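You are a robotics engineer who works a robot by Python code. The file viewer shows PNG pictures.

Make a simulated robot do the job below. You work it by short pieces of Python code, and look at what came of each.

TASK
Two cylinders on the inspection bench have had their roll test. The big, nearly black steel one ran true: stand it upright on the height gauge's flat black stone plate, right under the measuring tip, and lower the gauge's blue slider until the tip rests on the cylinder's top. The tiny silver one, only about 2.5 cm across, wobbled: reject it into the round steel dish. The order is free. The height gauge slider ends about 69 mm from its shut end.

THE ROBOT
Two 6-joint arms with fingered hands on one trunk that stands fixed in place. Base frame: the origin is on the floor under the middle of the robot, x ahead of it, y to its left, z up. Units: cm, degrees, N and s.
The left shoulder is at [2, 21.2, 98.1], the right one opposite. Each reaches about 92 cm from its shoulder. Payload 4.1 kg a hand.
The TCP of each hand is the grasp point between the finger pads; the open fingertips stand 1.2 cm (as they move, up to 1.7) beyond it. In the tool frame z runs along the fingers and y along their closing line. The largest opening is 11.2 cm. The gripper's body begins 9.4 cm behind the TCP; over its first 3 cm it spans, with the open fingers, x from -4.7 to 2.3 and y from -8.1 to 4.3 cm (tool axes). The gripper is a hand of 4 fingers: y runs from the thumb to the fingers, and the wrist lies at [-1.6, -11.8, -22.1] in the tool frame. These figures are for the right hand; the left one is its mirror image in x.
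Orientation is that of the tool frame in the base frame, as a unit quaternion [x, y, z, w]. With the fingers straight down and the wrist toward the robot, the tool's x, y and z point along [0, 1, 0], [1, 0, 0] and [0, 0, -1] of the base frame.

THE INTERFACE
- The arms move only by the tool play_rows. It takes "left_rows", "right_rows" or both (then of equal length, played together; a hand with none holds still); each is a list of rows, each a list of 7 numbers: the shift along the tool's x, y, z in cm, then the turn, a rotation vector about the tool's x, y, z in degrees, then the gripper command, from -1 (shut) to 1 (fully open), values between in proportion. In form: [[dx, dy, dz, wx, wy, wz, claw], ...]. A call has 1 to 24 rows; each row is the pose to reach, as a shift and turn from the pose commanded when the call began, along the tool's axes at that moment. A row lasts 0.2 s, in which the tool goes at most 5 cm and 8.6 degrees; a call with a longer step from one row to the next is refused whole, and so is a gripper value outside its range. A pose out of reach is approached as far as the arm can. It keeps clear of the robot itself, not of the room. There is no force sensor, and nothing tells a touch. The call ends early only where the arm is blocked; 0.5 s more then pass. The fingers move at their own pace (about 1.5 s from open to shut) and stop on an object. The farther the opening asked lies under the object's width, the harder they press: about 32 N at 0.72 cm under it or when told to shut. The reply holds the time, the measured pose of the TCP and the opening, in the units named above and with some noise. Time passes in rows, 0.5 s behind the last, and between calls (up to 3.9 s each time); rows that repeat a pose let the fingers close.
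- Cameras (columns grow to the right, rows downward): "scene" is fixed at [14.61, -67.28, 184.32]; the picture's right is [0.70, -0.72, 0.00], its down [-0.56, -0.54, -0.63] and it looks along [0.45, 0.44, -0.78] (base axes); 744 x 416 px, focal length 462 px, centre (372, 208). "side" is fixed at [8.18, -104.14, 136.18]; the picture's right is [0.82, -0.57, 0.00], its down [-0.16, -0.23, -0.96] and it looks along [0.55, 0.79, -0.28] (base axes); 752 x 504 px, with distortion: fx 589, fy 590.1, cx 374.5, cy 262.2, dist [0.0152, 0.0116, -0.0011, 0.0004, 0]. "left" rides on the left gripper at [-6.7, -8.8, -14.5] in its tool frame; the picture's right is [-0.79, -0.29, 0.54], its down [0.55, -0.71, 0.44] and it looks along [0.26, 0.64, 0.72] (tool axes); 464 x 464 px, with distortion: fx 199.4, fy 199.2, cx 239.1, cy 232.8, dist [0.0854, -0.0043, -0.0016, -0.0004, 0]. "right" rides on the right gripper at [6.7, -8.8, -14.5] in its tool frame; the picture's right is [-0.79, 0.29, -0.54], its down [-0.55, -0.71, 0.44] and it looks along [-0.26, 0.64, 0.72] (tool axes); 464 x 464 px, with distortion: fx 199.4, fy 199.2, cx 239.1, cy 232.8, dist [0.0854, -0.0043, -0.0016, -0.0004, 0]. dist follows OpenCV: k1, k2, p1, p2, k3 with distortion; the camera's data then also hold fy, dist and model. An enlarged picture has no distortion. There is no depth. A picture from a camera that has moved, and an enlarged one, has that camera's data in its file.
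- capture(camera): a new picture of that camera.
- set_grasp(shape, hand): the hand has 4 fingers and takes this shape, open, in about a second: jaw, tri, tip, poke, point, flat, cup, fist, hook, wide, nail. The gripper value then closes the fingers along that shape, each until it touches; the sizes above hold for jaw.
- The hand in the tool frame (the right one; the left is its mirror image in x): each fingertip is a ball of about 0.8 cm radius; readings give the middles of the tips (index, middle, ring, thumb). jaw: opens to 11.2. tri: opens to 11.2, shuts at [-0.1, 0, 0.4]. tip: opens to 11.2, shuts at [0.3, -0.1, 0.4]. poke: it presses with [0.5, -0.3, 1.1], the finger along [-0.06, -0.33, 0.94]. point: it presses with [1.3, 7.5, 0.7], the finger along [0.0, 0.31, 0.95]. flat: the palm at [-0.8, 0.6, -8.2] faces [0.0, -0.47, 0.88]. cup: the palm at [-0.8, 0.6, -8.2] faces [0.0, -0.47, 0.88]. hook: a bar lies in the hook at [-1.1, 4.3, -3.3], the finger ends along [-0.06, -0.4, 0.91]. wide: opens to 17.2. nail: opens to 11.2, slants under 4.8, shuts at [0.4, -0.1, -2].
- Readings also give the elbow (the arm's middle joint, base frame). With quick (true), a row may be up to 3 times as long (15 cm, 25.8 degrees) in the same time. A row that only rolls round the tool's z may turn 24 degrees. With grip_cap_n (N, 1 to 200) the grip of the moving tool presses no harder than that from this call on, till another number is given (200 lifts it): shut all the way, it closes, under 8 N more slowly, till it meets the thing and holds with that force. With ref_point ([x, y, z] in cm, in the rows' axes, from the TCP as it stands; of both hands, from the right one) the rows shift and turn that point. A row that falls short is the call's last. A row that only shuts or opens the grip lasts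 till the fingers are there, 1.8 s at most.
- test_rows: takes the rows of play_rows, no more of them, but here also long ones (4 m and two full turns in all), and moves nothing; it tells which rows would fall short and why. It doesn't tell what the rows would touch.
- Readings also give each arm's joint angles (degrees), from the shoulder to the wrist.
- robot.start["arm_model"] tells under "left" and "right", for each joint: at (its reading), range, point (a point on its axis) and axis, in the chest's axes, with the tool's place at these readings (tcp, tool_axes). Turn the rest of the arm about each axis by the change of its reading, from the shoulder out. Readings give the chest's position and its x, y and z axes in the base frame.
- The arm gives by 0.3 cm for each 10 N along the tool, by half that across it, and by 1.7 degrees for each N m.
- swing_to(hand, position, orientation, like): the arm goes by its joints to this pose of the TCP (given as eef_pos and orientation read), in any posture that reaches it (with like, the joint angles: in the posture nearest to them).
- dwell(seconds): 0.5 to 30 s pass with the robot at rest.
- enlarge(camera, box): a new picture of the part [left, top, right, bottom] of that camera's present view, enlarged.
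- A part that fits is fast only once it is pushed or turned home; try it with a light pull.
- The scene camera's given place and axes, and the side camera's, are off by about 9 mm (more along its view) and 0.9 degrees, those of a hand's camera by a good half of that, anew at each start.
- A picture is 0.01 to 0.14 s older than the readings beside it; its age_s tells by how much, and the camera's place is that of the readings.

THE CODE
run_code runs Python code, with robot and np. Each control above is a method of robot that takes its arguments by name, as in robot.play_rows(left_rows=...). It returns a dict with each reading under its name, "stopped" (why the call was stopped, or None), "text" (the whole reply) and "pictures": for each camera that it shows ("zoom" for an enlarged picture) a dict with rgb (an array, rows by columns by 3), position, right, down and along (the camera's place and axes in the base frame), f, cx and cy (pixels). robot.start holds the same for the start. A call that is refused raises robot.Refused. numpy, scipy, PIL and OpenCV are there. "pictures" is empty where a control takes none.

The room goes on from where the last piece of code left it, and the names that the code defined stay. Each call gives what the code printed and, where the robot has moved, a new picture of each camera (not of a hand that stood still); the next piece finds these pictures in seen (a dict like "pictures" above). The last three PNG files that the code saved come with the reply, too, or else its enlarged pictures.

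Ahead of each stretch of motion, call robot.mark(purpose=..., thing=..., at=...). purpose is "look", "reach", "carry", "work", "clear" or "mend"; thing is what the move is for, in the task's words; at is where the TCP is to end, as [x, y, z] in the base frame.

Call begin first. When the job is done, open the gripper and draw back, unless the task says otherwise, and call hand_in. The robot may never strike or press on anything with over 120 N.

Request:
begin()

```text
The code runs in /workdir/runs/start0.
time: 0.0
left_eef_pos: [31.6, -5.37, 125.52]
left_orientation: [0.861, 0.508, 0.0, 0.0]
left_gripper_width: 11.15
left_shape: jaw
left_fingertips: [[-1.26, 6.29, 0.36], [1.06, 6.43, 0.44], [3.38, 6.41, 0.04], [0.02, -6.47, 0.17]]
left_joint angles: [-67.9, 12.4, 0.0, 82.6, -30.5, 74.2, 38.9]
left_elbow: [6.41, 23.41, 135.24]
right_eef_pos: [30.62, -34.89, 125.48]
right_orientation: [0.862, 0.508, 0.0, 0.0]
right_gripper_width: 11.16
right_shape: jaw
right_fingertips: [[1.15, 6.36, 0.41], [-1.03, 6.45, 0.42], [-3.47, 6.45, 0.0], [-0.02, -6.36, 0.2]]
right_joint angles: [-37.3, -16.9, 0.0, 97.0, -49.0, 91.5, 54.9]
right_elbow: [-3.92, -38.03, 131.01]
chest position: [-0.0, 0.03, 98.07]
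chest axes: [[1.0, 0.0, 0.0], [0.0, 1.0, 0.0], [0.0, 0.0, 1.0]]
at 0 s; pictures: scene, right, left, side
```

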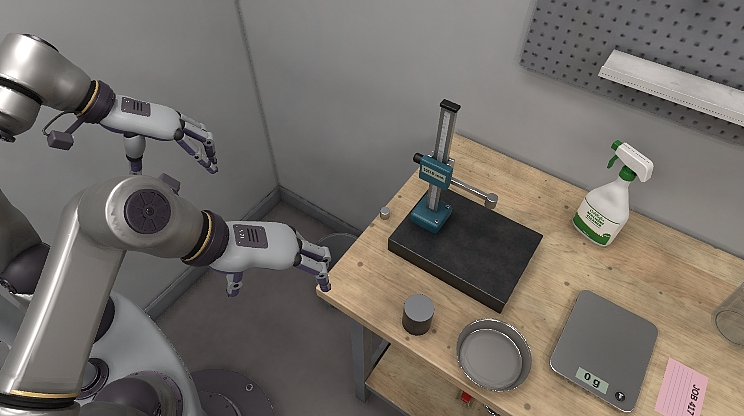

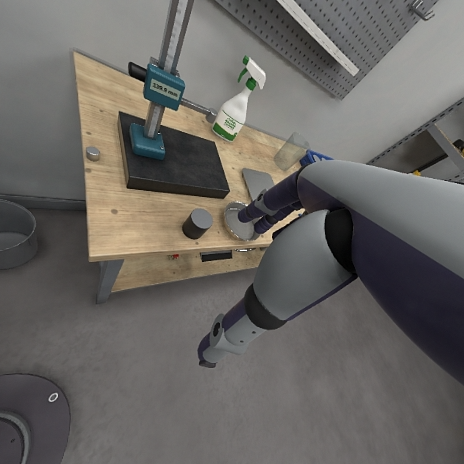

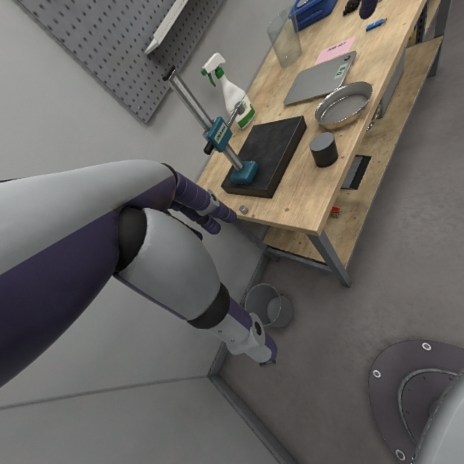

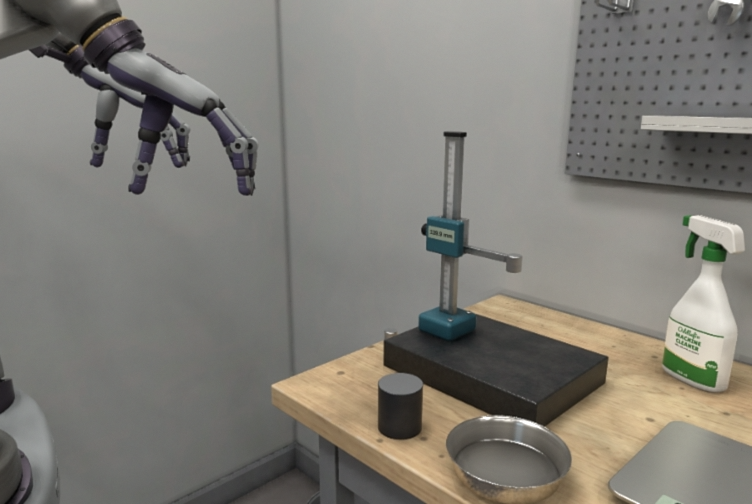

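```python
import json, numpy as np
from PIL import Image
print(robot.start.keys())
for k,v in robot.start.items():
    if k not in('pictures','text'): print(k, v)
for c,p in robot.start['pictures'].items():
    print(c,{k:v for k,v in p.items() if k!='rgb'})
r=robot.enlarge(camera='scene',box=[360,80,560,330]); z1=r['pictures']['zoom']; print(r['text']); print({k:v for k,v in z1.items() if k!='rgb'}, z1['rgb'].shape)
r=robot.enlarge(camera='side',box=[360,110,620,450]); z2=r['pictures']['zoom']; print({k:v for k,v in z2.items() if k!='rgb'}, z2['rgb'].shape)
```

```text
dict_keys(['stopped', 'text', 'time', 'left_eef_pos', 'left_orientation', 'left_gripper_width', 'left_shape', 'left_fingertips', 'left_joint angles', 'left_elbow', 'right_eef_pos', 'right_orientation', 'right_gripper_width', 'right_shape', 'right_fingertips', 'right_joint angles', 'right_elbow', 'chest position', 'chest axes', 'pictures', 'arm_model'])
stopped None
time 0.0
left_eef_pos [31.6, -5.37, 125.52]
left_orientation [0.861, 0.508, 0.0, 0.0]
left_gripper_width 11.15
left_shape jaw
left_fingertips [[-1.26, 6.29, 0.36], [1.06, 6.43, 0.44], [3.38, 6.41, 0.04], [0.02, -6.47, 0.17]]
left_joint angles [-67.9, 12.4, 0.0, 82.6, -30.5, 74.2, 38.9]
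left_elbow [6.41, 23.41, 135.24]
right_eef_pos [30.62, -34.89, 125.48]
right_orientation [0.862, 0.508, 0.0, 0.0]
right_gripper_width 11.16
right_shape jaw
right_fingertips [[1.15, 6.36, 0.41], [-1.03, 6.45, 0.42], [-3.47, 6.45, 0.0], [-0.02, -6.36, 0.2]]
right_joint angles [-37.3, -16.9, 0.0, 97.0, -49.0, 91.5, 54.9]
right_elbow [-3.92, -38.03, 131.01]
chest position [-0.0, 0.03, 98.07]
chest axes [[1.0, 0.0, 0.0], [0.0, 1.0, 0.0], [0.0, 0.0, 1.0]]
arm_model {'left': {'at': [-67.89, 12.42, 0.0, 82.64, -30.54, 74.22, 38.93], 'range': [[-129.0, 129.0], [-84.0, 118.0], [0.0, 0.0], [2.0, 147.0], [-164.0, 164.0], [-115.0, 115.0], [-172.0, 172.0]], 'point': [[2.0, 15.66, -15.14], [2.0, 21.19, 0.0], [2.9, 22.84, 11.01], [6.35, 23.34, 37.08], [9.84, 16.24, 42.68], [22.09, 1.86, 49.51], [25.79, -0.18, 43.93]], 'axis': [[0.0, 0.3429, 0.9394], [0.9265, 0.3535, -0.1291], [0.0, 0.0, 0.0], [0.9265, 0.3535, -0.1291], [-0.3749, 0.8971, -0.2337], [0.8148, 0.4391, 0.3785], [-0.5275, 0.2907, 0.7983]], 'slides': [False, False, False, False, False, False, False], 'tcp': [31.66, -5.3, 27.38], 'tool_axes': [[0.4827, 0.8758, 0.0001], [0.8758, -0.4827, 0.0006], [0.0005, -0.0002, -1.0]]}, 'right': {'at': [-37.32, -16.95, 0.0, 97.01, -48.99, 91.48, 54.87], 'range': [[-129.0, 129.0], [-84.0, 118.0], [0.0, 0.0], [2.0, 147.0], [-164.0, 164.0], [-115.0, 115.0], [-172.0, 172.0]], 'point': [[2.0, -15.66, -15.14], [2.0, -21.19, 0.0], [-0.59, -26.71, 9.36], [-3.87, -37.96, 32.91], [2.67, -35.04, 39.44], [19.47, -30.58, 49.52], [23.16, -32.62, 43.93]], 'axis': [[0.0, 0.3429, -0.9394], [-0.6063, 0.747, 0.2727], [0.0, 0.0, 0.0], [-0.6063, 0.747, 0.2727], [0.7834, 0.5018, 0.3668], [-0.2943, 0.8192, -0.4922], [0.5271, -0.2904, -0.7986]], 'slides': [False, False, False, False, False, False, False], 'tcp': [30.62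, -34.84, 27.38], 'tool_axes': [[0.4826, 0.8758, 0.0], [0.8758, -0.4826, 0.0], [0.0, 0.0, -1.0]]}}
scene {'position': array([ 14.61, -67.28, 184.32]), 'right': array([ 0.699 , -0.7151,  0.    ]), 'down': array([-0.5563, -0.5438, -0.6283]), 'along': array([ 0.4493,  0.4392, -0.778 ]), 'f': 462.3, 'cx': 372.0, 'cy': 208.0, 'age_s': 0.044}
right {'position': array([ 26.17, -24.75, 139.94]), 'right': array([-0.1297, -0.8322,  0.539 ]), 'down': array([-0.8891, -0.143 , -0.4348]), 'along': array([ 0.4389, -0.5356, -0.7214]), 'f': 199.4, 'cx': 239.1, 'cy': 232.8, 'fy': 199.2, 'dist': array([ 0.0854, -0.0043, -0.0016, -0.0004,  0.    ]), 'model': 'radial', 'age_s': 0.026}
left {'position': array([ 20.61,  -6.96, 139.95]), 'right': array([-0.6342, -0.556 , -0.5372]), 'down': array([-0.3555,  0.8268, -0.4359]), 'along': array([ 0.6866, -0.0855, -0.722 ]), 'f': 199.4, 'cx': 239.1, 'cy': 232.8, 'fy': 199.2, 'dist': array([ 0.0854, -0.0043, -0.0016, -0.0004,  0.    ]), 'model': 'radial', 'age_s': 0.049}
side {'position': array([   8.18, -104.14,  136.18]), 'right': array([ 0.8214, -0.5704,  0.    ]), 'down': array([-0.1583, -0.228 , -0.9607]), 'along': array([ 0.548 ,  0.7891, -0.2776]), 'f': 589.0, 'cx': 374.5, 'cy': 262.2, 'fy': 590.1, 'dist': array([ 0.0152,  0.0116, -0.0011,  0.0004,  0.    ]), 'model': 'radial', 'age_s': 0.027}
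1.66 times; it has an f, cx and cy of its own
{'position': array([ 14.61, -67.28, 184.32]), 'right': array([ 0.699 , -0.7151,  0.    ]), 'down': array([-0.5563, -0.5438, -0.6283]), 'along': array([ 0.4493,  0.4392, -0.778 ]), 'f': 769.3, 'cx': 225.6, 'cy': 213.0, 'age_s': 0.044} (416, 744, 3)
{'position': array([   8.18, -104.14,  136.18]), 'right': array([ 0.8214, -0.5704,  0.    ]), 'down': array([-0.1583, -0.228 , -0.9607]), 'along': array([ 0.548 ,  0.7891, -0.2776]), 'f': 874.9, 'cx': 205.0, 'cy': 225.0, 'age_s': 0.027} (503, 752, 3)
at 0 s; pictures: 002_zoom.png, 003_zoom.png
```

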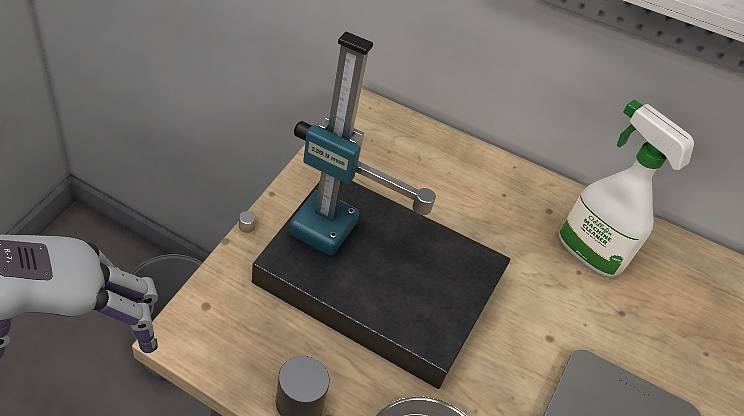

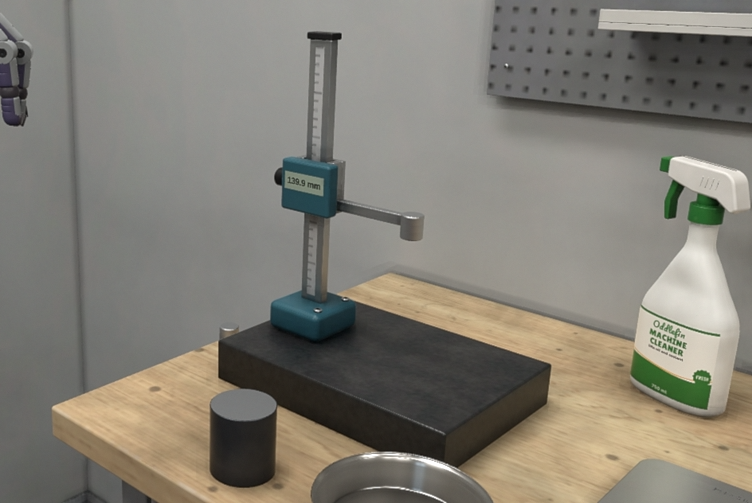

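```python
import cv2
Z={}
def zoom(name,cam,box,save=True):
    r=robot.enlarge(camera=cam,box=box); z=r['pictures']['zoom']; Z[name]=z
    if save: Image.fromarray(np.asarray(z['rgb']).astype('uint8')).save(name+'.png')
    print(name, z['rgb'].shape, {k:v for k,v in z.items() if k in('f','cx','cy')})
    return z
zoom('a1','scene',[395,140,519,210])
zoom('a2','side',[405,200,535,287])
zoom('a3','right',[110,40,230,160])
```

```text
a1 (416, 744, 3) {'f': 2747.4, 'cx': -133.1, 'cy': 404.1}
a2 (503, 752, 3) {'f': 3411.6, 'cx': -176.6, 'cy': 359.6}
a3 (464, 464, 3) {'f': 802.7, 'cx': 497.9, 'cy': 734.8}
at 0 s; pictures: a1.png, a2.png, a3.png
```

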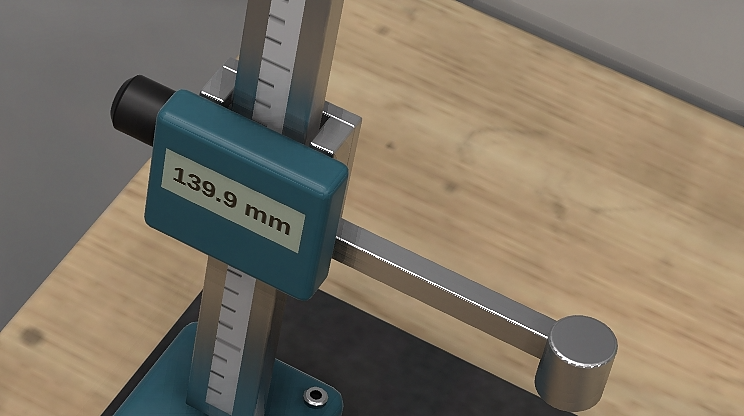

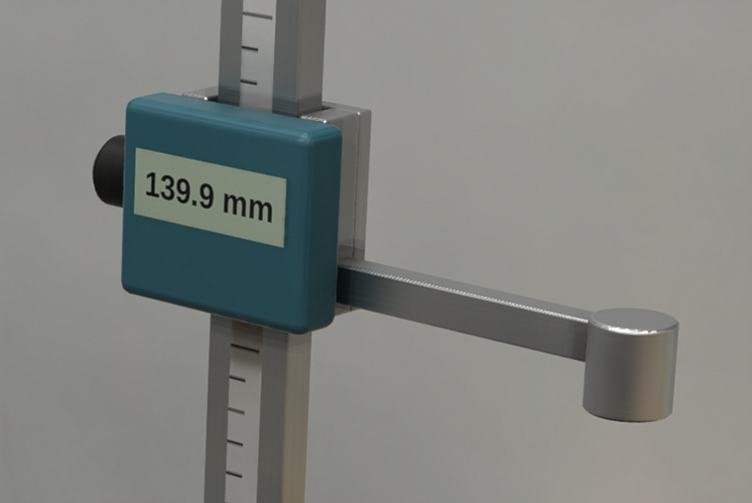

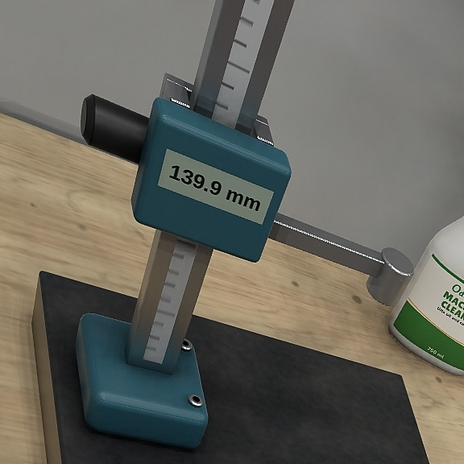

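```python
zoom('b1','scene',[300,180,560,330])
zoom('b2','side',[265,290,615,450])
zoom('b3','right',[70,90,270,290])
```

```text
b1 (416, 744, 3) {'f': 1282.1, 'cx': 211.1, 'cy': 77.7}
b2 (503, 752, 3) {'f': 1268.3, 'cx': 235.7, 'cy': 20.1}
b3 (464, 464, 3) {'f': 477.5, 'cx': 386.6, 'cy': 327.8}
at 0 s; pictures: b1.png, b2.png, b3.png
```

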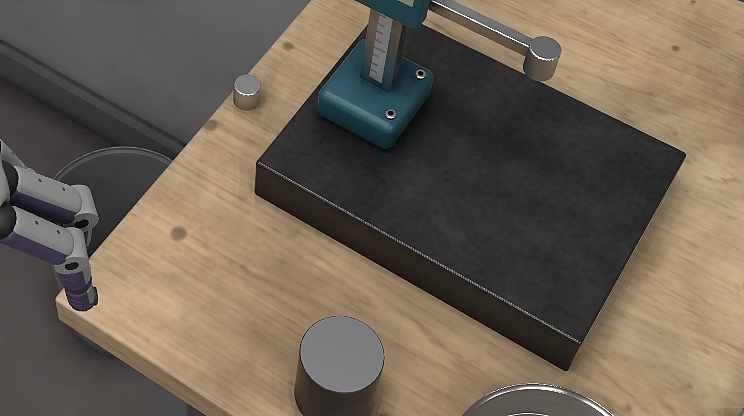

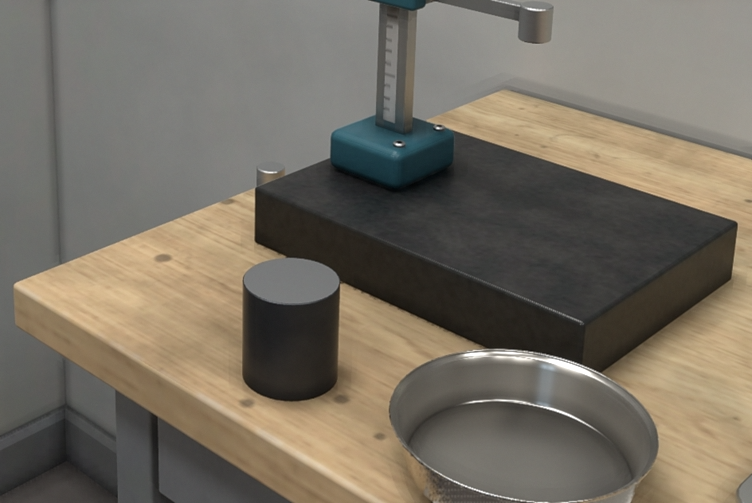

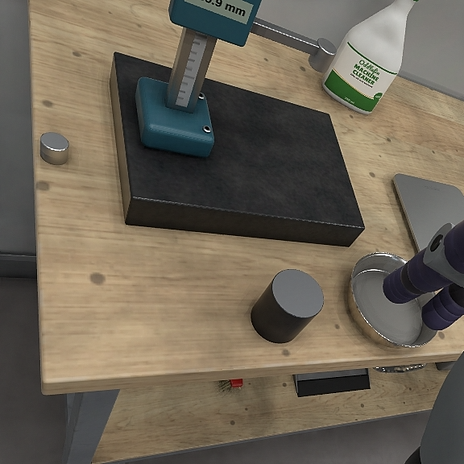

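```python
zoom('b4','left',[190,60,380,250])
zoom('c1','scene',[385,280,545,400])
zoom('c2','side',[365,360,585,504])
```

```text
b4 (464, 464, 3) {'f': 501.4, 'cx': 122.7, 'cy': 414.9}
c1 (416, 744, 3) {'f': 1602.7, 'cx': 49.6, 'cy': -249.6}
c2 (503, 752, 3) {'f': 2018.1, 'cx': 32.6, 'cy': -328.1}
at 0 s; pictures: b4.png, c1.png, c2.png
```

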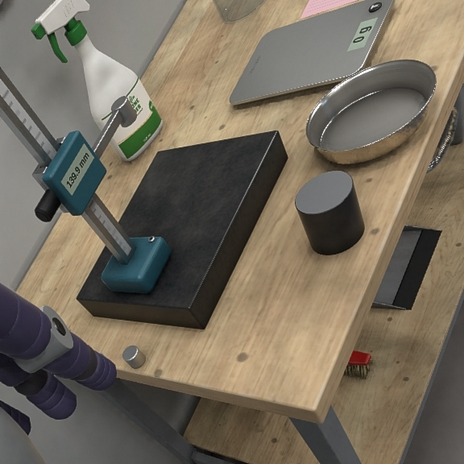

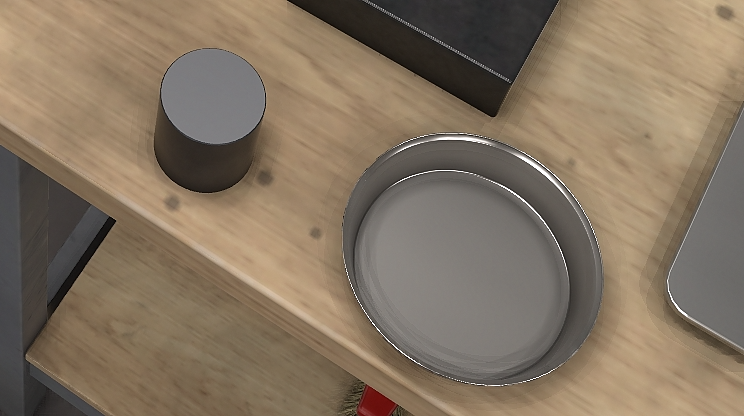

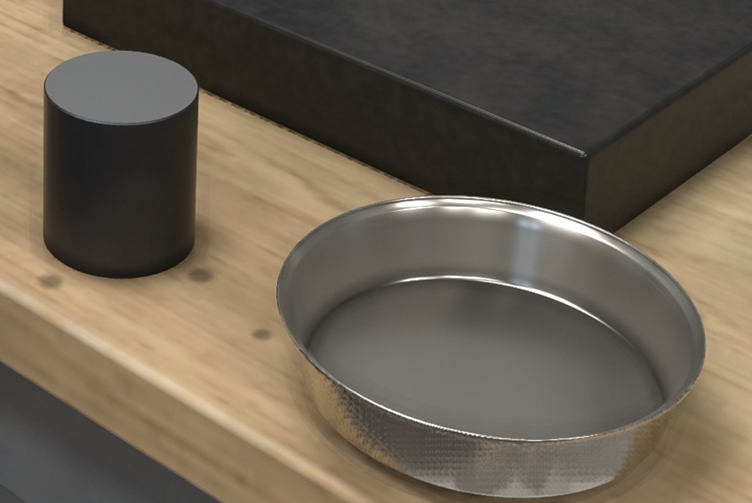

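```python
from scipy.spatial.transform import Rotation as Rot
from scipy.optimize import least_squares
S=robot.start
def proj(z,P):
    P=np.atleast_2d(P)-z['position']
    x=P@z['right']/(P@z['along']); y=P@z['down']/(P@z['along'])
    if 'dist' in z and z['dist'] is not None:
        k1,k2,p1,p2,k3=z['dist']; r2=x*x+y*y; s=1+k1*r2+k2*r2*r2+k3*r2**3
        x,y=x*s+2*p1*x*y+p2*(r2+2*x*x), y*s+p1*(r2+2*y*y)+2*p2*x*y
    return np.c_[z['cx']+z['f']*x, z['cy']+z.get('fy',z['f'])*y]
def tips(r,h):
    R=Rot.from_quat(r[h+'_orientation']); return np.array(r[h+'_eef_pos'])+R.apply(r[h+'_fingertips'])
def draw(z,pts,name,scale=1,color=(255,0,0),rad=2):
    im=np.asarray(z['rgb']).astype('uint8').copy()
    if scale!=1: im=cv2.resize(im,None,fx=scale,fy=scale,interpolation=cv2.INTER_CUBIC)
    for p in proj(z,pts):
        if np.all(np.abs(p)<1e4): cv2.circle(im,(int(round((p[0])*scale)),int(round((p[1])*scale))),rad,color,-1)
    Image.fromarray(im).save(name+'.png')
T=np.r_[tips(S,'right'),tips(S,'left')]
zoom('d1','scene',[190,230,350,310],False); zoom('d2','side',[80,110,280,220],False); zoom('d3','scene',[110,120,240,190],False)
for n in('d1','d2','d3'): draw(Z[n],T,n); print(proj(Z[n],T).round())
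```

```text
d1 (416, 744, 3) {'f': 2149.7, 'cx': 846.3, 'cy': -80.3}
d2 (503, 752, 3) {'f': 2226.0, 'cx': 1108.3, 'cy': 617.0}
d3 (416, 744, 3) {'f': 2645.8, 'cx': 1499.4, 'cy': 511.3}
[[ 654.  181.]
 [ 673.  237.]
 [ 691.  296.]
 [ 260.  310.]
 [ 158. -250.]
 [ 156. -292.]
 [ 148. -339.]
 [-197. -206.]]
[[647. 333.]
 [644. 344.]
 [635. 343.]
 [229. 338.]
 [375. 248.]
 [390. 243.]
 [400. 228.]
 [ 68. 243.]]
[[1263.  833.]
 [1286.  902.]
 [1308.  974.]
 [ 778.  991.]
 [ 652.  302.]
 [ 650.  251.]
 [ 640.  192.]
 [ 216.  357.]]
at 0 s; pictures: d1.png, d2.png, d3.png
```

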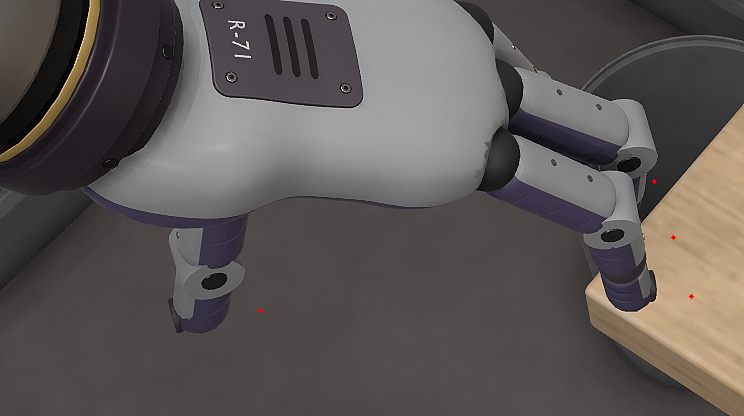

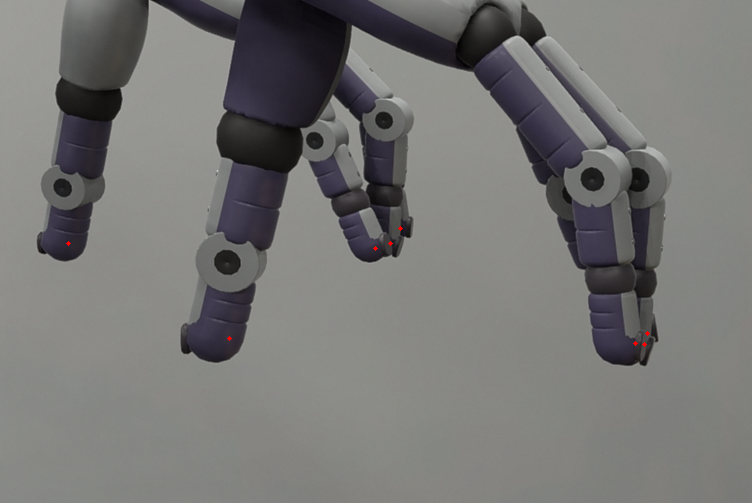

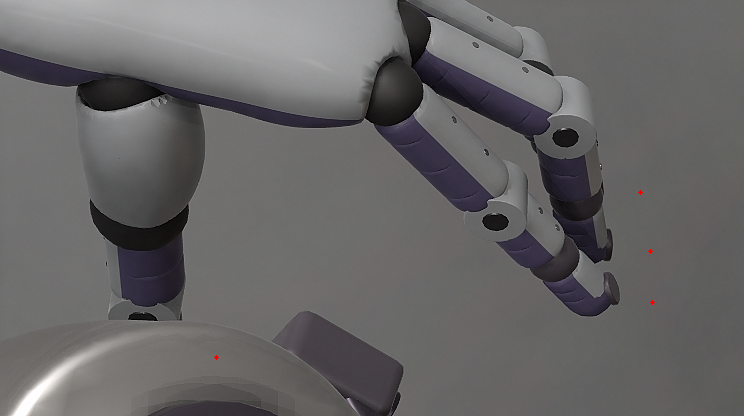

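```python
zoom('e1','right',[215,175,305,265],False); zoom('e2','right',[170,300,260,390],False); zoom('e3','left',[180,180,260,260],False); zoom('e4','left',[225,305,305,385],False)
for n in('e1','e2','e3','e4'): draw(Z[n],T,n); print(proj(Z[n],T).round())
a=np.hstack([np.array(Image.open(n+'.png')) for n in('e1','e2')]);b=np.hstack([np.array(Image.open(n+'.png')) for n in('e3','e4')])
Image.fromarray(a).save('ea.png');Image.fromarray(b).save('eb.png')
```

```text
e1 (464, 464, 3) {'f': 1033.9, 'cx': 124.8, 'cy': 297.2}
e2 (464, 464, 3) {'f': 1044.6, 'cx': 355.2, 'cy': -336.0}
e3 (464, 464, 3) {'f': 1161.2, 'cx': 341.7, 'cy': 305.4}
e4 (464, 464, 3) {'f': 1175.8, 'cx': 81.9, 'cy': -408.9}
[[ 1.6200e+02  2.4100e+02]
 [ 2.4100e+02  2.9600e+02]
 [ 3.3700e+02  3.4900e+02]
 [-1.4000e+01  9.2200e+02]
 [-3.1060e+03 -4.2800e+02]
 [-3.6150e+03 -6.8900e+02]
 [-4.4990e+03 -1.1080e+03]
 [ 1.6904e+04 -1.7990e+03]]
[[  392.  -393.]
 [  472.  -338.]
 [  569.  -284.]
 [  215.   295.]
 [-2910. -1069.]
 [-3423. -1333.]
 [-4317. -1756.]
 [17308. -2454.]]
[[ 1030.  -840.]
 [ 1127.  -925.]
 [ 1246. -1053.]
 [ 1733.  -854.]
 [  304.   235.]
 [  211.   300.]
 [  108.   357.]
 [  495.  1011.]]
[[  778. -1569.]
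 [  877. -1655.]
 [  997. -1784.]
 [ 1491. -1583.]
 [   44.  -480.]
 [  -51.  -414.]
 [ -155.  -356.]
 [  237.   305.]]
at 0 s; pictures: e4.png, ea.png, eb.png
```

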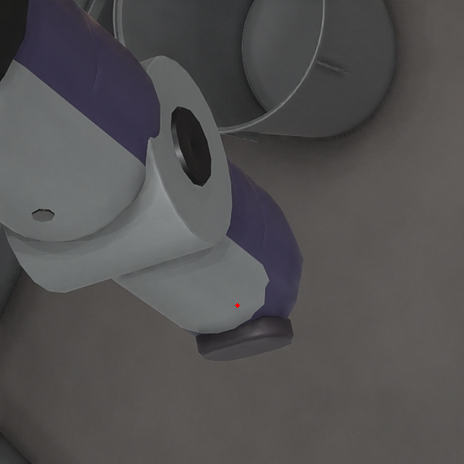

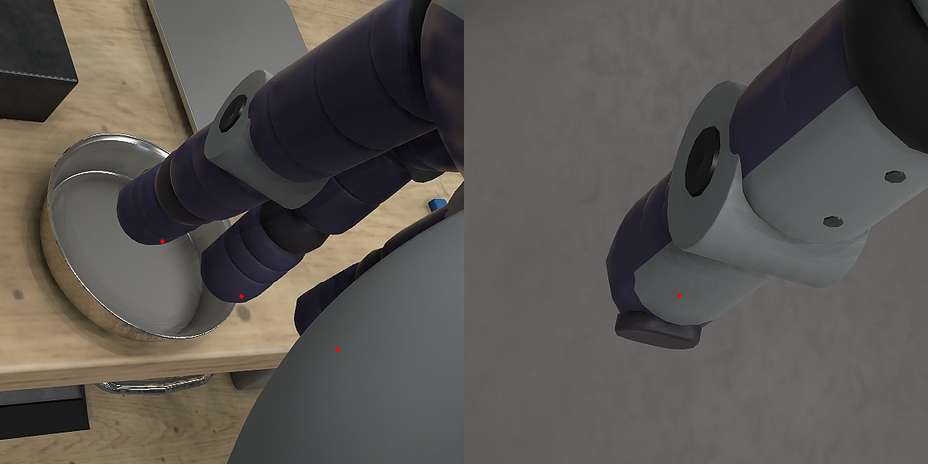

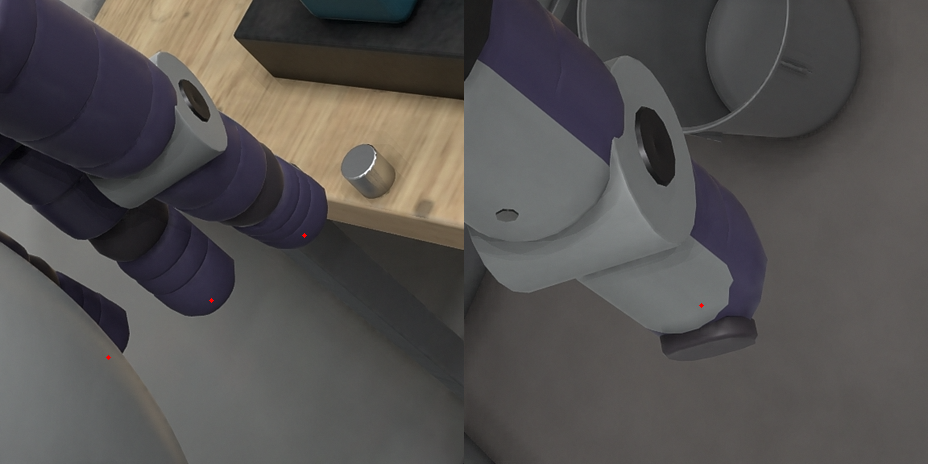

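```python
camof={'a1':'scene','a2':'side','a3':'right','b1':'scene','b2':'side','b3':'right','b4':'left','c1':'scene','c2':'side','d1':'scene','d2':'side','d3':'scene','e1':'right','e2':'right','e3':'left','e4':'left'}
obs=[]
def add(n,d,s=1.2):
    for k,v in d.items(): obs.append((n,k,np.array(v,float),s))
add('b1',dict(FL=(258,162),FR=(581,343),BR=(686,154),FLb=(255,193),FRb=(567,371),big=(342,354),small=(247,84),tip=(544,47),s1=(390,114),s2=(421,74),k1=(179,234)))
add('b2',dict(FL=(256,189),FR=(585,323),BR=(737,222),FLb=(256,242),big=(291,280),small=(270,167),tip=(536,6),s1=(399,144),s2=(439,127),k1=(163,258)))
add('b3',dict(FL=(131,196),FR=(365,228),BR=(329,114),BL=(114,52),FLb=(126,224),FRb=(349,247),big=(298,293),small=(54,141),tip=(326,46),s1=(207,129),s2=(202,97),k1=(97,279)))
add('b4',dict(FR=(277,130),BR=(158,151),BL=(78,298),FLb=(204,328),FRb=(288,155),big=(324,192),small=(131,353),tip=(121,104),s1=(151,239),k1=(243,357)))
add('a1',dict(tip=(583,341),s2=(315,395),dTL=(166,149),dTR=(305,206),dBR=(299,253),dBL=(162,188)),2)
add('a2',dict(tip=(633,320),dTL=(136,148),dTR=(286,178),dBR=(284,247),dBL=(134,213)),2)
add('a3',dict(tip=(397,261),s1=(195,401),s2=(186,346),dTL=(167,150),dTR=(273,191),dBR=(262,224),dBL=(157,185)))
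add('c1',dict(big=(213,96),FR=(511,82),k2=(173,203),k3=(265,178),k4=(315,232)),1.5)
add('c2',dict(big=(121,87),FR=(586,155),k2=(50,281),k3=(200,274),k4=(262,334)),1.5)
add('e3',dict(small=(358,160)),2)
known={'r0':T[0],'r1':T[1],'r2':T[2],'r3':T[3],'l0':T[4],'l1':T[5],'l2':T[6],'l3':T[7]}
add('d1',dict(r2=(630,291),r3=(202,311)),4); add('d2',dict(r3=(215,338),r2=(618,340),l3=(64,240),l0=(367,243)),3); add('d3',dict(l0=(588,294)),4)
add('e1',dict(r0=(155,208),r1=(237,267)),5); add('e2',dict(r3=(199,272)),8); add('e3',dict(l0=(290,209),l1=(197,278)),5); add('e4',dict(l3=(244,272)),8)
CAMS=['scene','side','right','left']
def corr(z,c):
    # c: 6 numbers in the camera's own axes: shift (cm), turn (deg)
    A=np.array([z['right'],z['down'],z['along']]).T
    A2=A@Rot.from_rotvec(np.radians(c[3:])).as_matrix()
    o=dict(z); o['position']=np.array(z['position'])+A@c[:3]; o['right'],o['down'],o['along']=A2.T
    return o
def ray(z,uv):
    x=(uv[0]-z['cx'])/z['f']; y=(uv[1]-z['cy'])/z.get('fy',z['f'])
    if 'dist' in z and z['dist'] is not None:
        K=np.array([[z['f'],0,z['cx']],[0,z.get('fy',z['f']),z['cy']],[0,0,1]])
        x,y=cv2.undistortPoints(np.array([[uv]],float),K,np.array(z['dist']))[0,0]
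    d=x*z['right']+y*z['down']+z['along']; return z['position'],d/np.linalg.norm(d)
def tri(rs):
    A=sum(np.eye(3)-np.outer(d,d) for o,d in rs); b=sum((np.eye(3)-np.outer(d,d))@o for o,d in rs); return np.linalg.solve(A,b)
def onz(z,uv,h):
    o,d=ray(z,uv); return o+d*(h-o[2])/d[2]
def bundle(verbose=True):
    global C,P
    names=sorted({k for n,k,v,s in obs if k not in known})
    p0=np.array([tri([ray(Z[n],v) for n,kk,v,s in obs if kk==k]) for k in names])
    def un(x):
        C={c:x[6*i:6*i+6] for i,c in enumerate(CAMS)}; P=dict(zip(names,x[24:].reshape(-1,3))); P.update(known); return C,P
    def res(x):
        C,P=un(x); zz={n:corr(Z[n],C[camof[n]]) for n in {o[0] for o in obs}}
        r=[(proj(zz[n],P[k])[0]-v)/s for n,k,v,s in obs]
        for c in CAMS:
            sg=np.array([.55,.55,.9,.55,.55,.55])*(1 if c in('scene','side') else .55); r.append(C[c]/sg)
        r.append(np.array([P[k][2]-P['FL'][2] for k in('FR','BR','BL')]+[P[k][2]-P['k1'][2] for k in('FLb','FRb','k2','k3','k4')])/0.1)
        r.append((P['FL']-P['FLb'])[:2]/.15); r.append((P['FR']-P['FRb'])[:2]/.15)
        return np.concatenate(r)
    s=least_squares(res,np.r_[np.zeros(24),p0.ravel()],loss='soft_l1')
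    C,P=un(s.x)
    cov=np.linalg.inv(s.jac.T@s.jac); sd=np.sqrt(np.diag(cov))[24:].reshape(-1,3)
    if verbose:
        for c in CAMS: print(c,C[c].round(2))
        for k,d in zip(names,sd): print(k,P[k].round(2),d.round(2))
        rr=res(s.x)[:2*len(obs)].reshape(-1,2)
        print('rms',np.sqrt((rr**2).mean()),[(o[0],o[1],r.round(1)) for o,r in zip(obs,rr) if np.abs(r).max()>1.6])
bundle()
```

```text
scene [ 1.41 -0.4   0.13 -0.46  0.32  0.05]
side [ 0.78 -0.1   0.38 -0.1  -0.33 -0.07]
right [ 0.14  0.46  0.34 -0.34  0.05  0.29]
left [ 0.12  0.37  0.1  -0.24  0.16  0.07]
BL [ 84.52 -24.22  94.9 ] [0.44 0.22 0.26]
BR [ 89.63 -53.48  94.88] [0.38 0.24 0.27]
FL [ 63.43 -27.88  94.88] [0.22 0.16 0.25]
FLb [ 63.39 -27.92  90.19] [0.23 0.16 0.25]
FR [ 68.36 -57.11  94.9 ] [0.25 0.21 0.24]
FRb [ 68.32 -57.16  90.18] [0.27 0.23 0.25]
big [ 53.93 -45.15  97.05] [0.17 0.15 0.2 ]
dBL [ 71.79 -28.92 112.26] [0.23 0.14 0.18]
dBR [ 72.75 -34.41 112.27] [0.23 0.14 0.18]
dTL [ 71.75 -28.95 114.23] [0.23 0.14 0.17]
dTR [ 72.8  -34.34 114.26] [0.24 0.15 0.17]
k1 [ 55.72 -26.02  90.16] [0.19 0.15 0.24]
k2 [ 49.69 -46.23  90.16] [0.18 0.18 0.24]
k3 [ 54.92 -49.27  90.17] [0.2  0.19 0.24]
k4 [ 54.39 -53.68  90.11] [0.2  0.2  0.25]
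s1 [ 72.73 -34.25  98.7 ] [0.26 0.16 0.23]
s2 [ 77.75 -33.47  98.8 ] [0.29 0.17 0.25]
small [ 70.34 -20.26  92.46] [0.26 0.17 0.26]
tip [ 77.04 -43.6  111.51] [0.26 0.17 0.19]
rms 0.5274189126721364 [('b4', 'tip', array([-1.8, -0.3])), ('a1', 'dTR', array([0.2, 3.1])), ('e4', 'l3', array([-2.4,  0. ]))]
at 0 s; pictures: none, as the robot has not moved
```

```python
def cz(n): return corr(Z[n],C[camof[n]])
def T3(**kw): 
    rs=[ray(cz(n),uv) for n,uv in kw.items()]; p=tri(rs)
    return p
u=(P['FR']-P['FL']); u[2]=0; u/=np.linalg.norm(u); v=np.array([-u[1],u[0],0]); print('gauge yaw',np.degrees(np.arctan2(v[1],v[0])))
G=lambda p: np.array([(p-P['tip'])@v,-(p-P['tip'])@u,p[2]]).round(2)   # back, left, z relative to the tip
def width(n,w,p): 
    z=cz(n); d=p-z['position']; return w/z['f']*(d@z['along'])
print('big dia',width('c1',105,P['big']),width('c2',155,P['big']),width('b3',52,P['big']))
print('small dia',width('b1',27,P['small']),width('b2',28,P['small']),'tip dia',width('a1',69,P['tip']),width('a2',93,P['tip']))
# dish rim
rim1=[(343,240),(452,133),(603,275),(490,385),(385,157),(560,178),(580,350),(385,335)]
rim2=[(277,290),(460,196),(705,345),(535,441),(340,215),(620,240),(660,413),(380,405)]
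def rf(x):
    r=[]
    for n,pts in(('c1',rim1),('c2',rim2)):
        for uv in pts: r.append(np.linalg.norm(onz(cz(n),uv,x[2])[:2]-x[:2])-x[3])
    return r
s=least_squares(rf,[56,-62,94,8]); print('dish',s.x,np.round(s.fun,2)); dish=s.x
for nm,kw in dict(blueTLf=dict(a1=(160,108),a2=(128,103),a3=(153,106)),blueTRf=dict(a1=(330,192),a2=(313,138),a3=(291,165)),blueBRf=dict(a1=(306,299),a2=(305,334),a3=(259,263)),blueBLf=dict(a1=(146,222),a2=(123,290),a3=(135,222)),blueTRb=dict(a1=(347,165),a2=(340,127)),blueTLb=dict(a1=(180,90),a2=(165,93)),backTR=dict(a1=(362,116),a2=(372,111)),knob=dict(a1=(125,103),a2=(105,170),a3=(88,120)),armtop=dict(a1=(340,232),a2=(345,261))).items():
    p=T3(**kw); print(nm,p.round(2),G(p))
for k in P: 
    if k[0] not in 'rl': print(k,G(P[k]))
print('table corner',T3(b1=(57,299),b2=(15,284),b3=(42,384),b4=(318,413)), 'left edge',onz(cz('b3'),(35,200),90.15), onz(cz('b3'),(29,10),90.15),'front',onz(cz('b3'),(440,357),90.15))
for uv in[(320,95),(385,135),(433,85),(355,45)]: print('base',G(onz(cz('b1'),uv,98.6)))
# arm model
AM=S['arm_model']['right']; chest=np.array(S['chest position'])
def fk(q,m=AM):
    R=np.eye(3);t=np.zeros(3);pts=[]
    for i in range(7):
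        p=np.array(m['point'][i]); pts.append(R@p+t+chest)
        if i==2: continue
        a=np.array(m['axis'][i]);a/=np.linalg.norm(a)
        Ri=Rot.from_rotvec(a*np.radians(q[i]-m['at'][i])).as_matrix()
        t=t+R@(p-Ri@p); R=R@Ri
    return R@np.array(m['tcp'])+t+chest, R@np.array(m['tool_axes']).T, np.array(pts)
rg=np.array(AM['range']); idx=[0,1,3,4,5,6]
def ik(p,R,q0):
    def f(x):
        q=np.zeros(7);q[idx]=x; pp,RR,_=fk(q)
        return np.r_[pp-p,30*Rot.from_matrix(RR@R.T).as_rotvec()]
    s=least_squares(f,np.clip(np.array(q0)[idx],rg[idx,0]+.1,rg[idx,1]-.1),bounds=(rg[idx,0],rg[idx,1])); q=np.zeros(7);q[idx]=s.x
    return q,np.linalg.norm(s.fun)
def Rdown(yaw,tilt=0):   # fingers down, thumb to the robot; tilt>0: fingers point forward
    return (Rot.from_euler('z',yaw,degrees=True)*Rot.from_euler('y',-tilt,degrees=True)).as_matrix()@np.array([[0,1,0],[1,0,0],[0,0,-1.]]).T
def Rside(yaw,dip,roll=0):  # index up, fingers to the right
    return (Rot.from_euler('z',yaw,degrees=True)*Rot.from_euler('y',dip,degrees=True)*Rot.from_euler('x',roll,degrees=True)).as_matrix()@np.array([[0,0,1],[0,-1,0],[1,0,0.]]).T
q0=AM['at']
def show(nm,p,R,q=q0):
    q,e=ik(np.array(p,float),R,q); pts=fk(q)[2]; print(nm,q.round(0),round(e,2),'elbow',pts[3].round(0),'wrist',pts[5].round(0)); return q
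for yaw in(-10,0,10): q=show(f'small {yaw}',[70.3,-20.3,91.6],Rdown(yaw))
for yaw in(-50,-30,-10): q=show(f'dish {yaw}',[dish[0],dish[1],92.5],Rdown(yaw))
for dip in(25,35,45):
  for yaw in(-10,10,25):
    show(f'big {yaw} {dip}',[53.9,-45.15,94.5],Rside(yaw,dip),q); show(f'   place {yaw} {dip}',[77,-43.6,99.3],Rside(yaw,dip),q)
```

```text
gauge yaw 9.587545021531467
big dia 6.248652388354096 6.306704323900337 5.846038948453406
small dia 2.4650883714473943 2.472982345882993 tip dia 2.3881700547841227 2.5038684582396655
dish [ 58.0208804  -61.57876647  94.28217222   7.41140904] [ 0.01  0.03 -0.06 -0.04 -0.13  0.09  0.04 -0.08  0.07  0.05 -0.02  0.06
  0.07 -0.1   0.04 -0.03]
blueTLf [ 72.25 -28.04 115.43] [ -2.13  16.14 115.43]
blueTRf [ 73.23 -34.91 115.53] [ -2.31   9.2  115.53]
blueBRf [ 73.1  -34.97 109.81] [ -2.45   9.16 109.81]
blueBLf [ 71.94 -28.32 109.76] [ -2.48  15.92 109.76]
blueTRb [ 74.5  -34.62 115.54] [ -1.01   9.28 115.54]
blueTLb [ 73.36 -28.18 115.53] [ -1.06  15.82 115.53]
backTR [ 76.73 -33.54 115.55] [  1.37   9.97 115.55]
knob [ 73.61 -25.45 112.71] [ -0.36  18.46 112.71]
armtop [ 75.08 -34.51 111.54] [ -0.42   9.29 111.54]
BL [10.61 17.86 94.9 ]
BR [ 10.77 -11.84  94.88]
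FL [-10.81  17.76  94.88]
FLb [-10.85  17.74  90.19]
FR [-10.81 -11.88  94.9 ]
FRb [-10.85 -11.92  90.18]
big [-23.05   2.32  97.05]
dBL [ -2.73  15.35 112.26]
dBR [ -2.7    9.77 112.27]
dTL [ -2.77  15.32 114.23]
dTR [ -2.64   9.84 114.26]
k1 [-18.09  20.88  90.16]
k2 [-27.41   1.96  90.16]
k3 [-22.75  -1.91  90.17]
k4 [-24.01  -6.17  90.11]
s1 [-2.69  9.94 98.7 ]
s2 [ 2.38  9.87 98.8 ]
small [-2.72 24.13 92.46]
tip [  0.     0.   111.51]
table corner [ 44.19659592 -23.04827956  89.82451344] left edge [ 63.8761702 -19.5941724  90.15     ] [ 92.40952452 -14.70236697  90.15      ] front [ 51.96371733 -70.86146719  90.15      ]
base [-4.27 15.86 98.6 ]
base [-4.78  9.25 98.6 ]
base [ 2.13  8.5  98.6 ]
base [ 2.18 16.23 98.6 ]
small -10 [-10.  45.   0.  82. -61.  32.  61.] 0.0 elbow [ 30. -25. 122.] wrist [ 58. -20. 114.]
small 0 [ -9.  44.   0.  80. -50.  28.  42.] 0.0 elbow [ 30. -25. 122.] wrist [ 58. -22. 114.]
small 10 [ -8.  45.   0.  75. -33.  28.  16.] 0.0 elbow [ 31. -25. 122.] wrist [ 59. -24. 114.]
dish -50 [ 24.  34.   0.  78. -57.  35.  60.] 0.0 elbow [ 24. -40. 122.] wrist [ 49. -54. 115.]
dish -30 [ 26.  34.   0.  72. -32.  30.  19.] 0.0 elbow [ 23. -41. 122.] wrist [ 47. -57. 115.]
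dish -10 [ 29.  38.   0.  56.  -3.  42. -25.] 0.0 elbow [ 24. -42. 119.] wrist [ 46. -61. 115.]
big -10 25 [  5.  27.   0. 121.  54. -65.  36.] 0.0 elbow [ 22. -34. 127.] wrist [ 36. -30. 102.]
   place -10 25 [  3.  49.   0.  58.  81. -50. -10.] 0.0 elbow [ 33. -30. 118.] wrist [ 59. -28. 107.]
big 10 25 [ 15.  21.   0. 129.  24. -53.  45.] 0.0 elbow [ 18. -37. 128.] wrist [ 31. -37. 102.]
   place 10 25 [  9.  42.   0.  67.  70. -27.  -7.] 0.0 elbow [ 29. -34. 120.] wrist [ 54. -36. 107.]
big 25 25 [ 24.  20.   0. 130.  -4. -47.  57.] 0.0 elbow [ 17. -39. 128.] wrist [ 30. -43. 102.]
   place 25 25 [14. 41.  0. 66. 60. -7. -4.] 0.0 elbow [ 28. -36. 120.] wrist [ 53. -42. 107.]
big -10 35 [  5.  24.   0. 114.  67. -56.  16.] 0.0 elbow [ 20. -34. 128.] wrist [ 37. -30. 106.]
   place -10 35 [  3.  50.   0.  48.  97. -52. -33.] 0.0 elbow [ 33. -30. 117.] wrist [ 60. -29. 111.]
big 10 35 [ 13.  18.   0. 121.  41. -40.  23.] 0.0 elbow [ 17. -36. 129.] wrist [ 33. -37. 106.]
   place 10 35 [ 11.  43.   0.  59. 101. -28. -44.] 0.0 elbow [ 29. -35. 120.] wrist [ 56. -35. 111.]
big 25 35 [ 20.  16.   0. 124.  10. -31.  40.] 0.0 elbow [ 15. -38. 129.] wrist [ 32. -43. 106.]
   place 25 35 [ 20.  41.   0.  63. 139.  -8. -91.] 0.0 elbow [ 28. -39. 119.] wrist [ 55. -41. 111.]
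big -10 45 [  6.  22.   0. 107.  82. -53.  -6.] 0.0 elbow [ 19. -34. 128.] wrist [ 39. -31. 109.]
   place -10 45 [  4.  54.   0.  34. 111. -60. -55.] 0.0 elbow [ 34. -30. 115.] wrist [ 62. -29. 114.]
big 10 45 [ 14.  17.   0. 112.  66. -32.  -8.] 0.0 elbow [ 16. -36. 129.] wrist [ 35. -36. 109.]
   place 10 45 [  8.  42.   0.  78. -97.  34. 155.] 0.0 elbow [ 29. -34. 120.] wrist [ 58. -35. 114.]
big 25 45 [ 19.  15.   0. 112.  46. -17.  -1.] 0.0 elbow [ 14. -37. 129.] wrist [ 34. -42. 109.]
   place 25 45 [ 14.  40.   0.  79. -98.  17. 145.] 0.0 elbow [ 28. -36. 120.] wrist [ 57. -40. 114.]
at 0 s; pictures: none, as the robot has not moved
```

```python
from scipy.interpolate import PchipInterpolator
from scipy.spatial.transform import Slerp
GY=np.degrees(np.arctan2(v[1],v[0])); L=-u; UP=np.array([0,0,1.])
cmd=dict(p=np.array(S['right_eef_pos']),R=Rdown(np.degrees(np.arctan2(-0.4826,0.8758))),g=1.0); last=S
gv=lambda w: float(np.clip(w/11.2*2-1,-1,1))
def plan(wps,vmax=4.2,wmax=7.5,acc=3,dec=3,start=None):
    st=start or cmd
    ps=[st['p']]+[np.array(w[0],float) for w in wps]; Rs=[st['R']]+[w[1] for w in wps]; gs=[st['g']]+[w[2] for w in wps]
    c=[0]
    for i in range(1,len(ps)):
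        c.append(c[-1]+max(np.linalg.norm(ps[i]-ps[i-1])/vmax,np.degrees(Rot.from_matrix(Rs[i-1].T@Rs[i]).magnitude())/wmax,1e-3))
    c=np.array(c); rv=[Rot.from_matrix(Rs[0].T@R).as_rotvec() for R in Rs]
    f=PchipInterpolator(c,np.c_[np.array(ps),np.array(rv),gs])
    t=np.linspace(0,c[-1],600); X=f(t)
    dR=Rot.from_rotvec(X[:-1,3:6]).inv()*Rot.from_rotvec(X[1:,3:6])
    s=np.r_[0,np.cumsum(np.maximum(np.maximum(np.linalg.norm(np.diff(X[:,:3],axis=0),axis=1)/vmax,np.degrees(dR.magnitude())/wmax),1e-7))]
    n=1
    while True:
        w=np.array([min(1,(i+1)/(acc+.5),(n-i)/(dec+.5)) for i in range(n)])
        if w.sum()>=s[-1]: break
        n+=1
    ss=np.cumsum(w)/w.sum()*s[-1]; Y=f(np.interp(ss,s,t))
    return [(y[:3],Rs[0]@Rot.from_rotvec(y[3:6]).as_matrix(),float(np.clip(y[6],-1,1))) for y in Y]
def rows_of(path):
    return [[float(x) for x in np.r_[cmd['R'].T@(p-cmd['p']),np.degrees(Rot.from_matrix(cmd['R'].T@R).as_rotvec()),g]] for p,R,g in path]
def report(r):
    Rm=Rot.from_quat(r['right_orientation']).as_matrix()
    print('t',r['time'],'stopped',r['stopped'],'pos',r['right_eef_pos'],'err',(np.array(r['right_eef_pos'])-cmd['p']).round(2),'rot err',np.degrees(Rot.from_matrix(Rm@cmd['R'].T).as_rotvec()).round(1),'w',r['right_gripper_width'],'q',r['right_joint angles'],'\n tips',r['right_fingertips'])
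def go(path,**kw):
    global last
    assert len(path)<=24,len(path)
    r=robot.play_rows(right_rows=rows_of(path),**kw); last=r
    cmd.update(p=path[-1][0].copy(),R=path[-1][1].copy(),g=path[-1][2]); report(r)
    if r['stopped']: print(r['text'])
    return r
def check(path,q=None,pr=True):
    q=last['right_joint angles'] if q is None else q
    for p,R,g in path:
        q,e=ik(p,R,q)
        if pr: print(p.round(1),round(g,2),q.round(0),round(e,2),fk(q)[2][3].round(0))
    return q
Rs_=Rdown(GY)
sm=P['small'].copy()
w1=np.r_[(sm-3.5*v+0.15*L)[:2],99.5]
path=plan([((50,-26.5,114),Rdown(-6),gv(8.5)),(w1,Rs_,gv(6))],vmax=4.6)
q=check(path); print(len(path)); print(robot.test_rows(right_rows=rows_of(path))['text'])
for nm,kw in dict(colR=dict(a1=(309,138),a2=(300,113),a3=(250,130)),colL=dict(a1=(232,108),a2=(218,101),a3=(195,108)),colRb=dict(a1=(323,112),a2=(322,107))).items():
    p=T3(**kw); print(nm,G(p))
```

```text
[ 31.7 -34.4 125. ] 0.97 [-36. -16.   0.  97. -48.  89.  54.] 0.0 [ -4. -37. 131.]
[ 33.8 -33.4 123.9] 0.92 [-33. -14.   0.  98. -47.  84.  52.] 0.0 [ -3. -37. 132.]
[ 37.  -31.9 122.2] 0.84 [-30. -11.   0.  99. -45.  77.  49.] 0.0 [ -1. -36. 132.]
[ 40.6 -30.3 120.1] 0.75 [-26.  -7.   0.  99. -44.  69.  45.] 0.0 [  1. -34. 133.]
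[ 44.3 -28.8 117.9] 0.66 [-23.  -2.   0.  99. -42.  62.  42.] 0.0 [  4. -33. 133.]
[ 47.8 -27.3 115.5] 0.57 [-21.   3.   0.  98. -41.  56.  39.] 0.0 [  7. -32. 133.]
[ 51.3 -26.  113. ] 0.48 [-19.   8.   0.  96. -40.  51.  35.] 0.0 [ 10. -31. 133.]
[ 54.8 -24.7 110.4] 0.39 [-17.  14.   0.  94. -38.  46.  32.] 0.0 [ 14. -30. 132.]
[ 58.1 -23.5 107.6] 0.31 [-15.  19.   0.  91. -37.  42.  28.] 0.0 [ 17. -29. 131.]
[ 61.4 -22.4 104.7] 0.22 [-14.  25.   0.  86. -35.  39.  23.] 0.0 [ 21. -28. 130.]
[ 64.2 -21.5 102.2] 0.14 [-12.  31.   0.  82. -32.  37.  19.] 0.0 [ 24. -27. 128.]
[ 66.  -21.  100.4] 0.1 [-12.  34.   0.  78. -31.  36.  16.] 0.0 [ 26. -26. 127.]
[ 66.9 -20.7  99.5] 0.07 [-11.  36.   0.  76. -30.  36.  14.] 0.0 [ 26. -26. 126.]
13
every row is in reach
right fingertips at the last pose, as now bent (base frame): [[72.9, -18.4, 99.1], [73.4, -20.7, 99.1], [73.7, -22.9, 99.5], [60.6, -21.7, 99.3]]
colR [ -0.54  11.08 115.57]
colL [ -0.75  13.97 115.54]
colRb [  0.68  11.19 115.59]
at 0 s; pictures: scene, side
```

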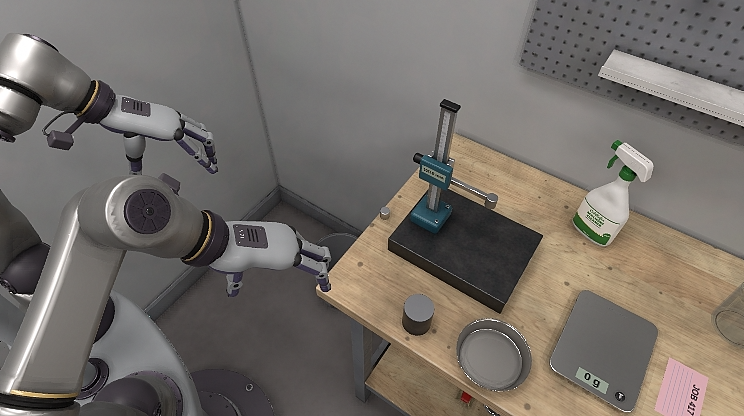

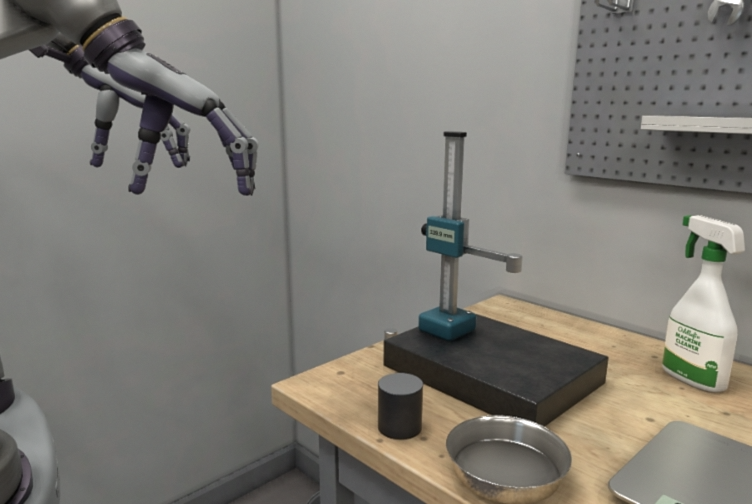

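```python
robot.mark(purpose='reach',thing='tiny silver cylinder',at=[float(sm[0]),float(sm[1]),92.1])
r=go(path)
zoom('f1','right',[150,190,290,330],False); camof['f1']='right'
zoom('f2','side',[340,260,460,360],False); camof['f2']='side'
zoom('f3','scene',[330,150,450,240],False); camof['f3']='scene'
T1=tips(r,'right')
for n in('f1','f2','f3'): draw(cz(n),np.r_[T1,[P['small']]],n); print(proj(cz(n),np.r_[T1,[P['small']]]).round())
```

```text
t 3.1 stopped None pos [66.92, -20.65, 99.56] err [0.05 0.04 0.06] rot err [-0.2 -0.   0.1] w 5.73 q [-11.4, 36.3, 0.0, 76.7, -30.1, 36.1, 14.8] 
 tips [[0.87, 3.57, 0.41], [-1.1, 3.72, 0.39], [-3.19, 3.78, 0.03], [-0.05, -3.58, 0.28]]
f1 (464, 464, 3) {'f': 669.7, 'cx': 293.9, 'cy': 142.9}
f2 (503, 752, 3) {'f': 2971.8, 'cx': 247.5, 'cy': 10.8}
f3 (416, 744, 3) {'f': 2136.9, 'cx': 288.8, 'cy': 268.1}
[[301. 152.]
 [353. 183.]
 [413. 213.]
 [249. 396.]
 [224. 246.]]
[[312. 179.]
 [353. 191.]
 [396. 195.]
 [189. 229.]
 [329. 354.]]
[[336. 190.]
 [369. 204.]
 [404. 216.]
 [273. 284.]
 [348. 279.]]
at 3 s; pictures: scene, right, side, f1.png, f2.png, f3.png
```

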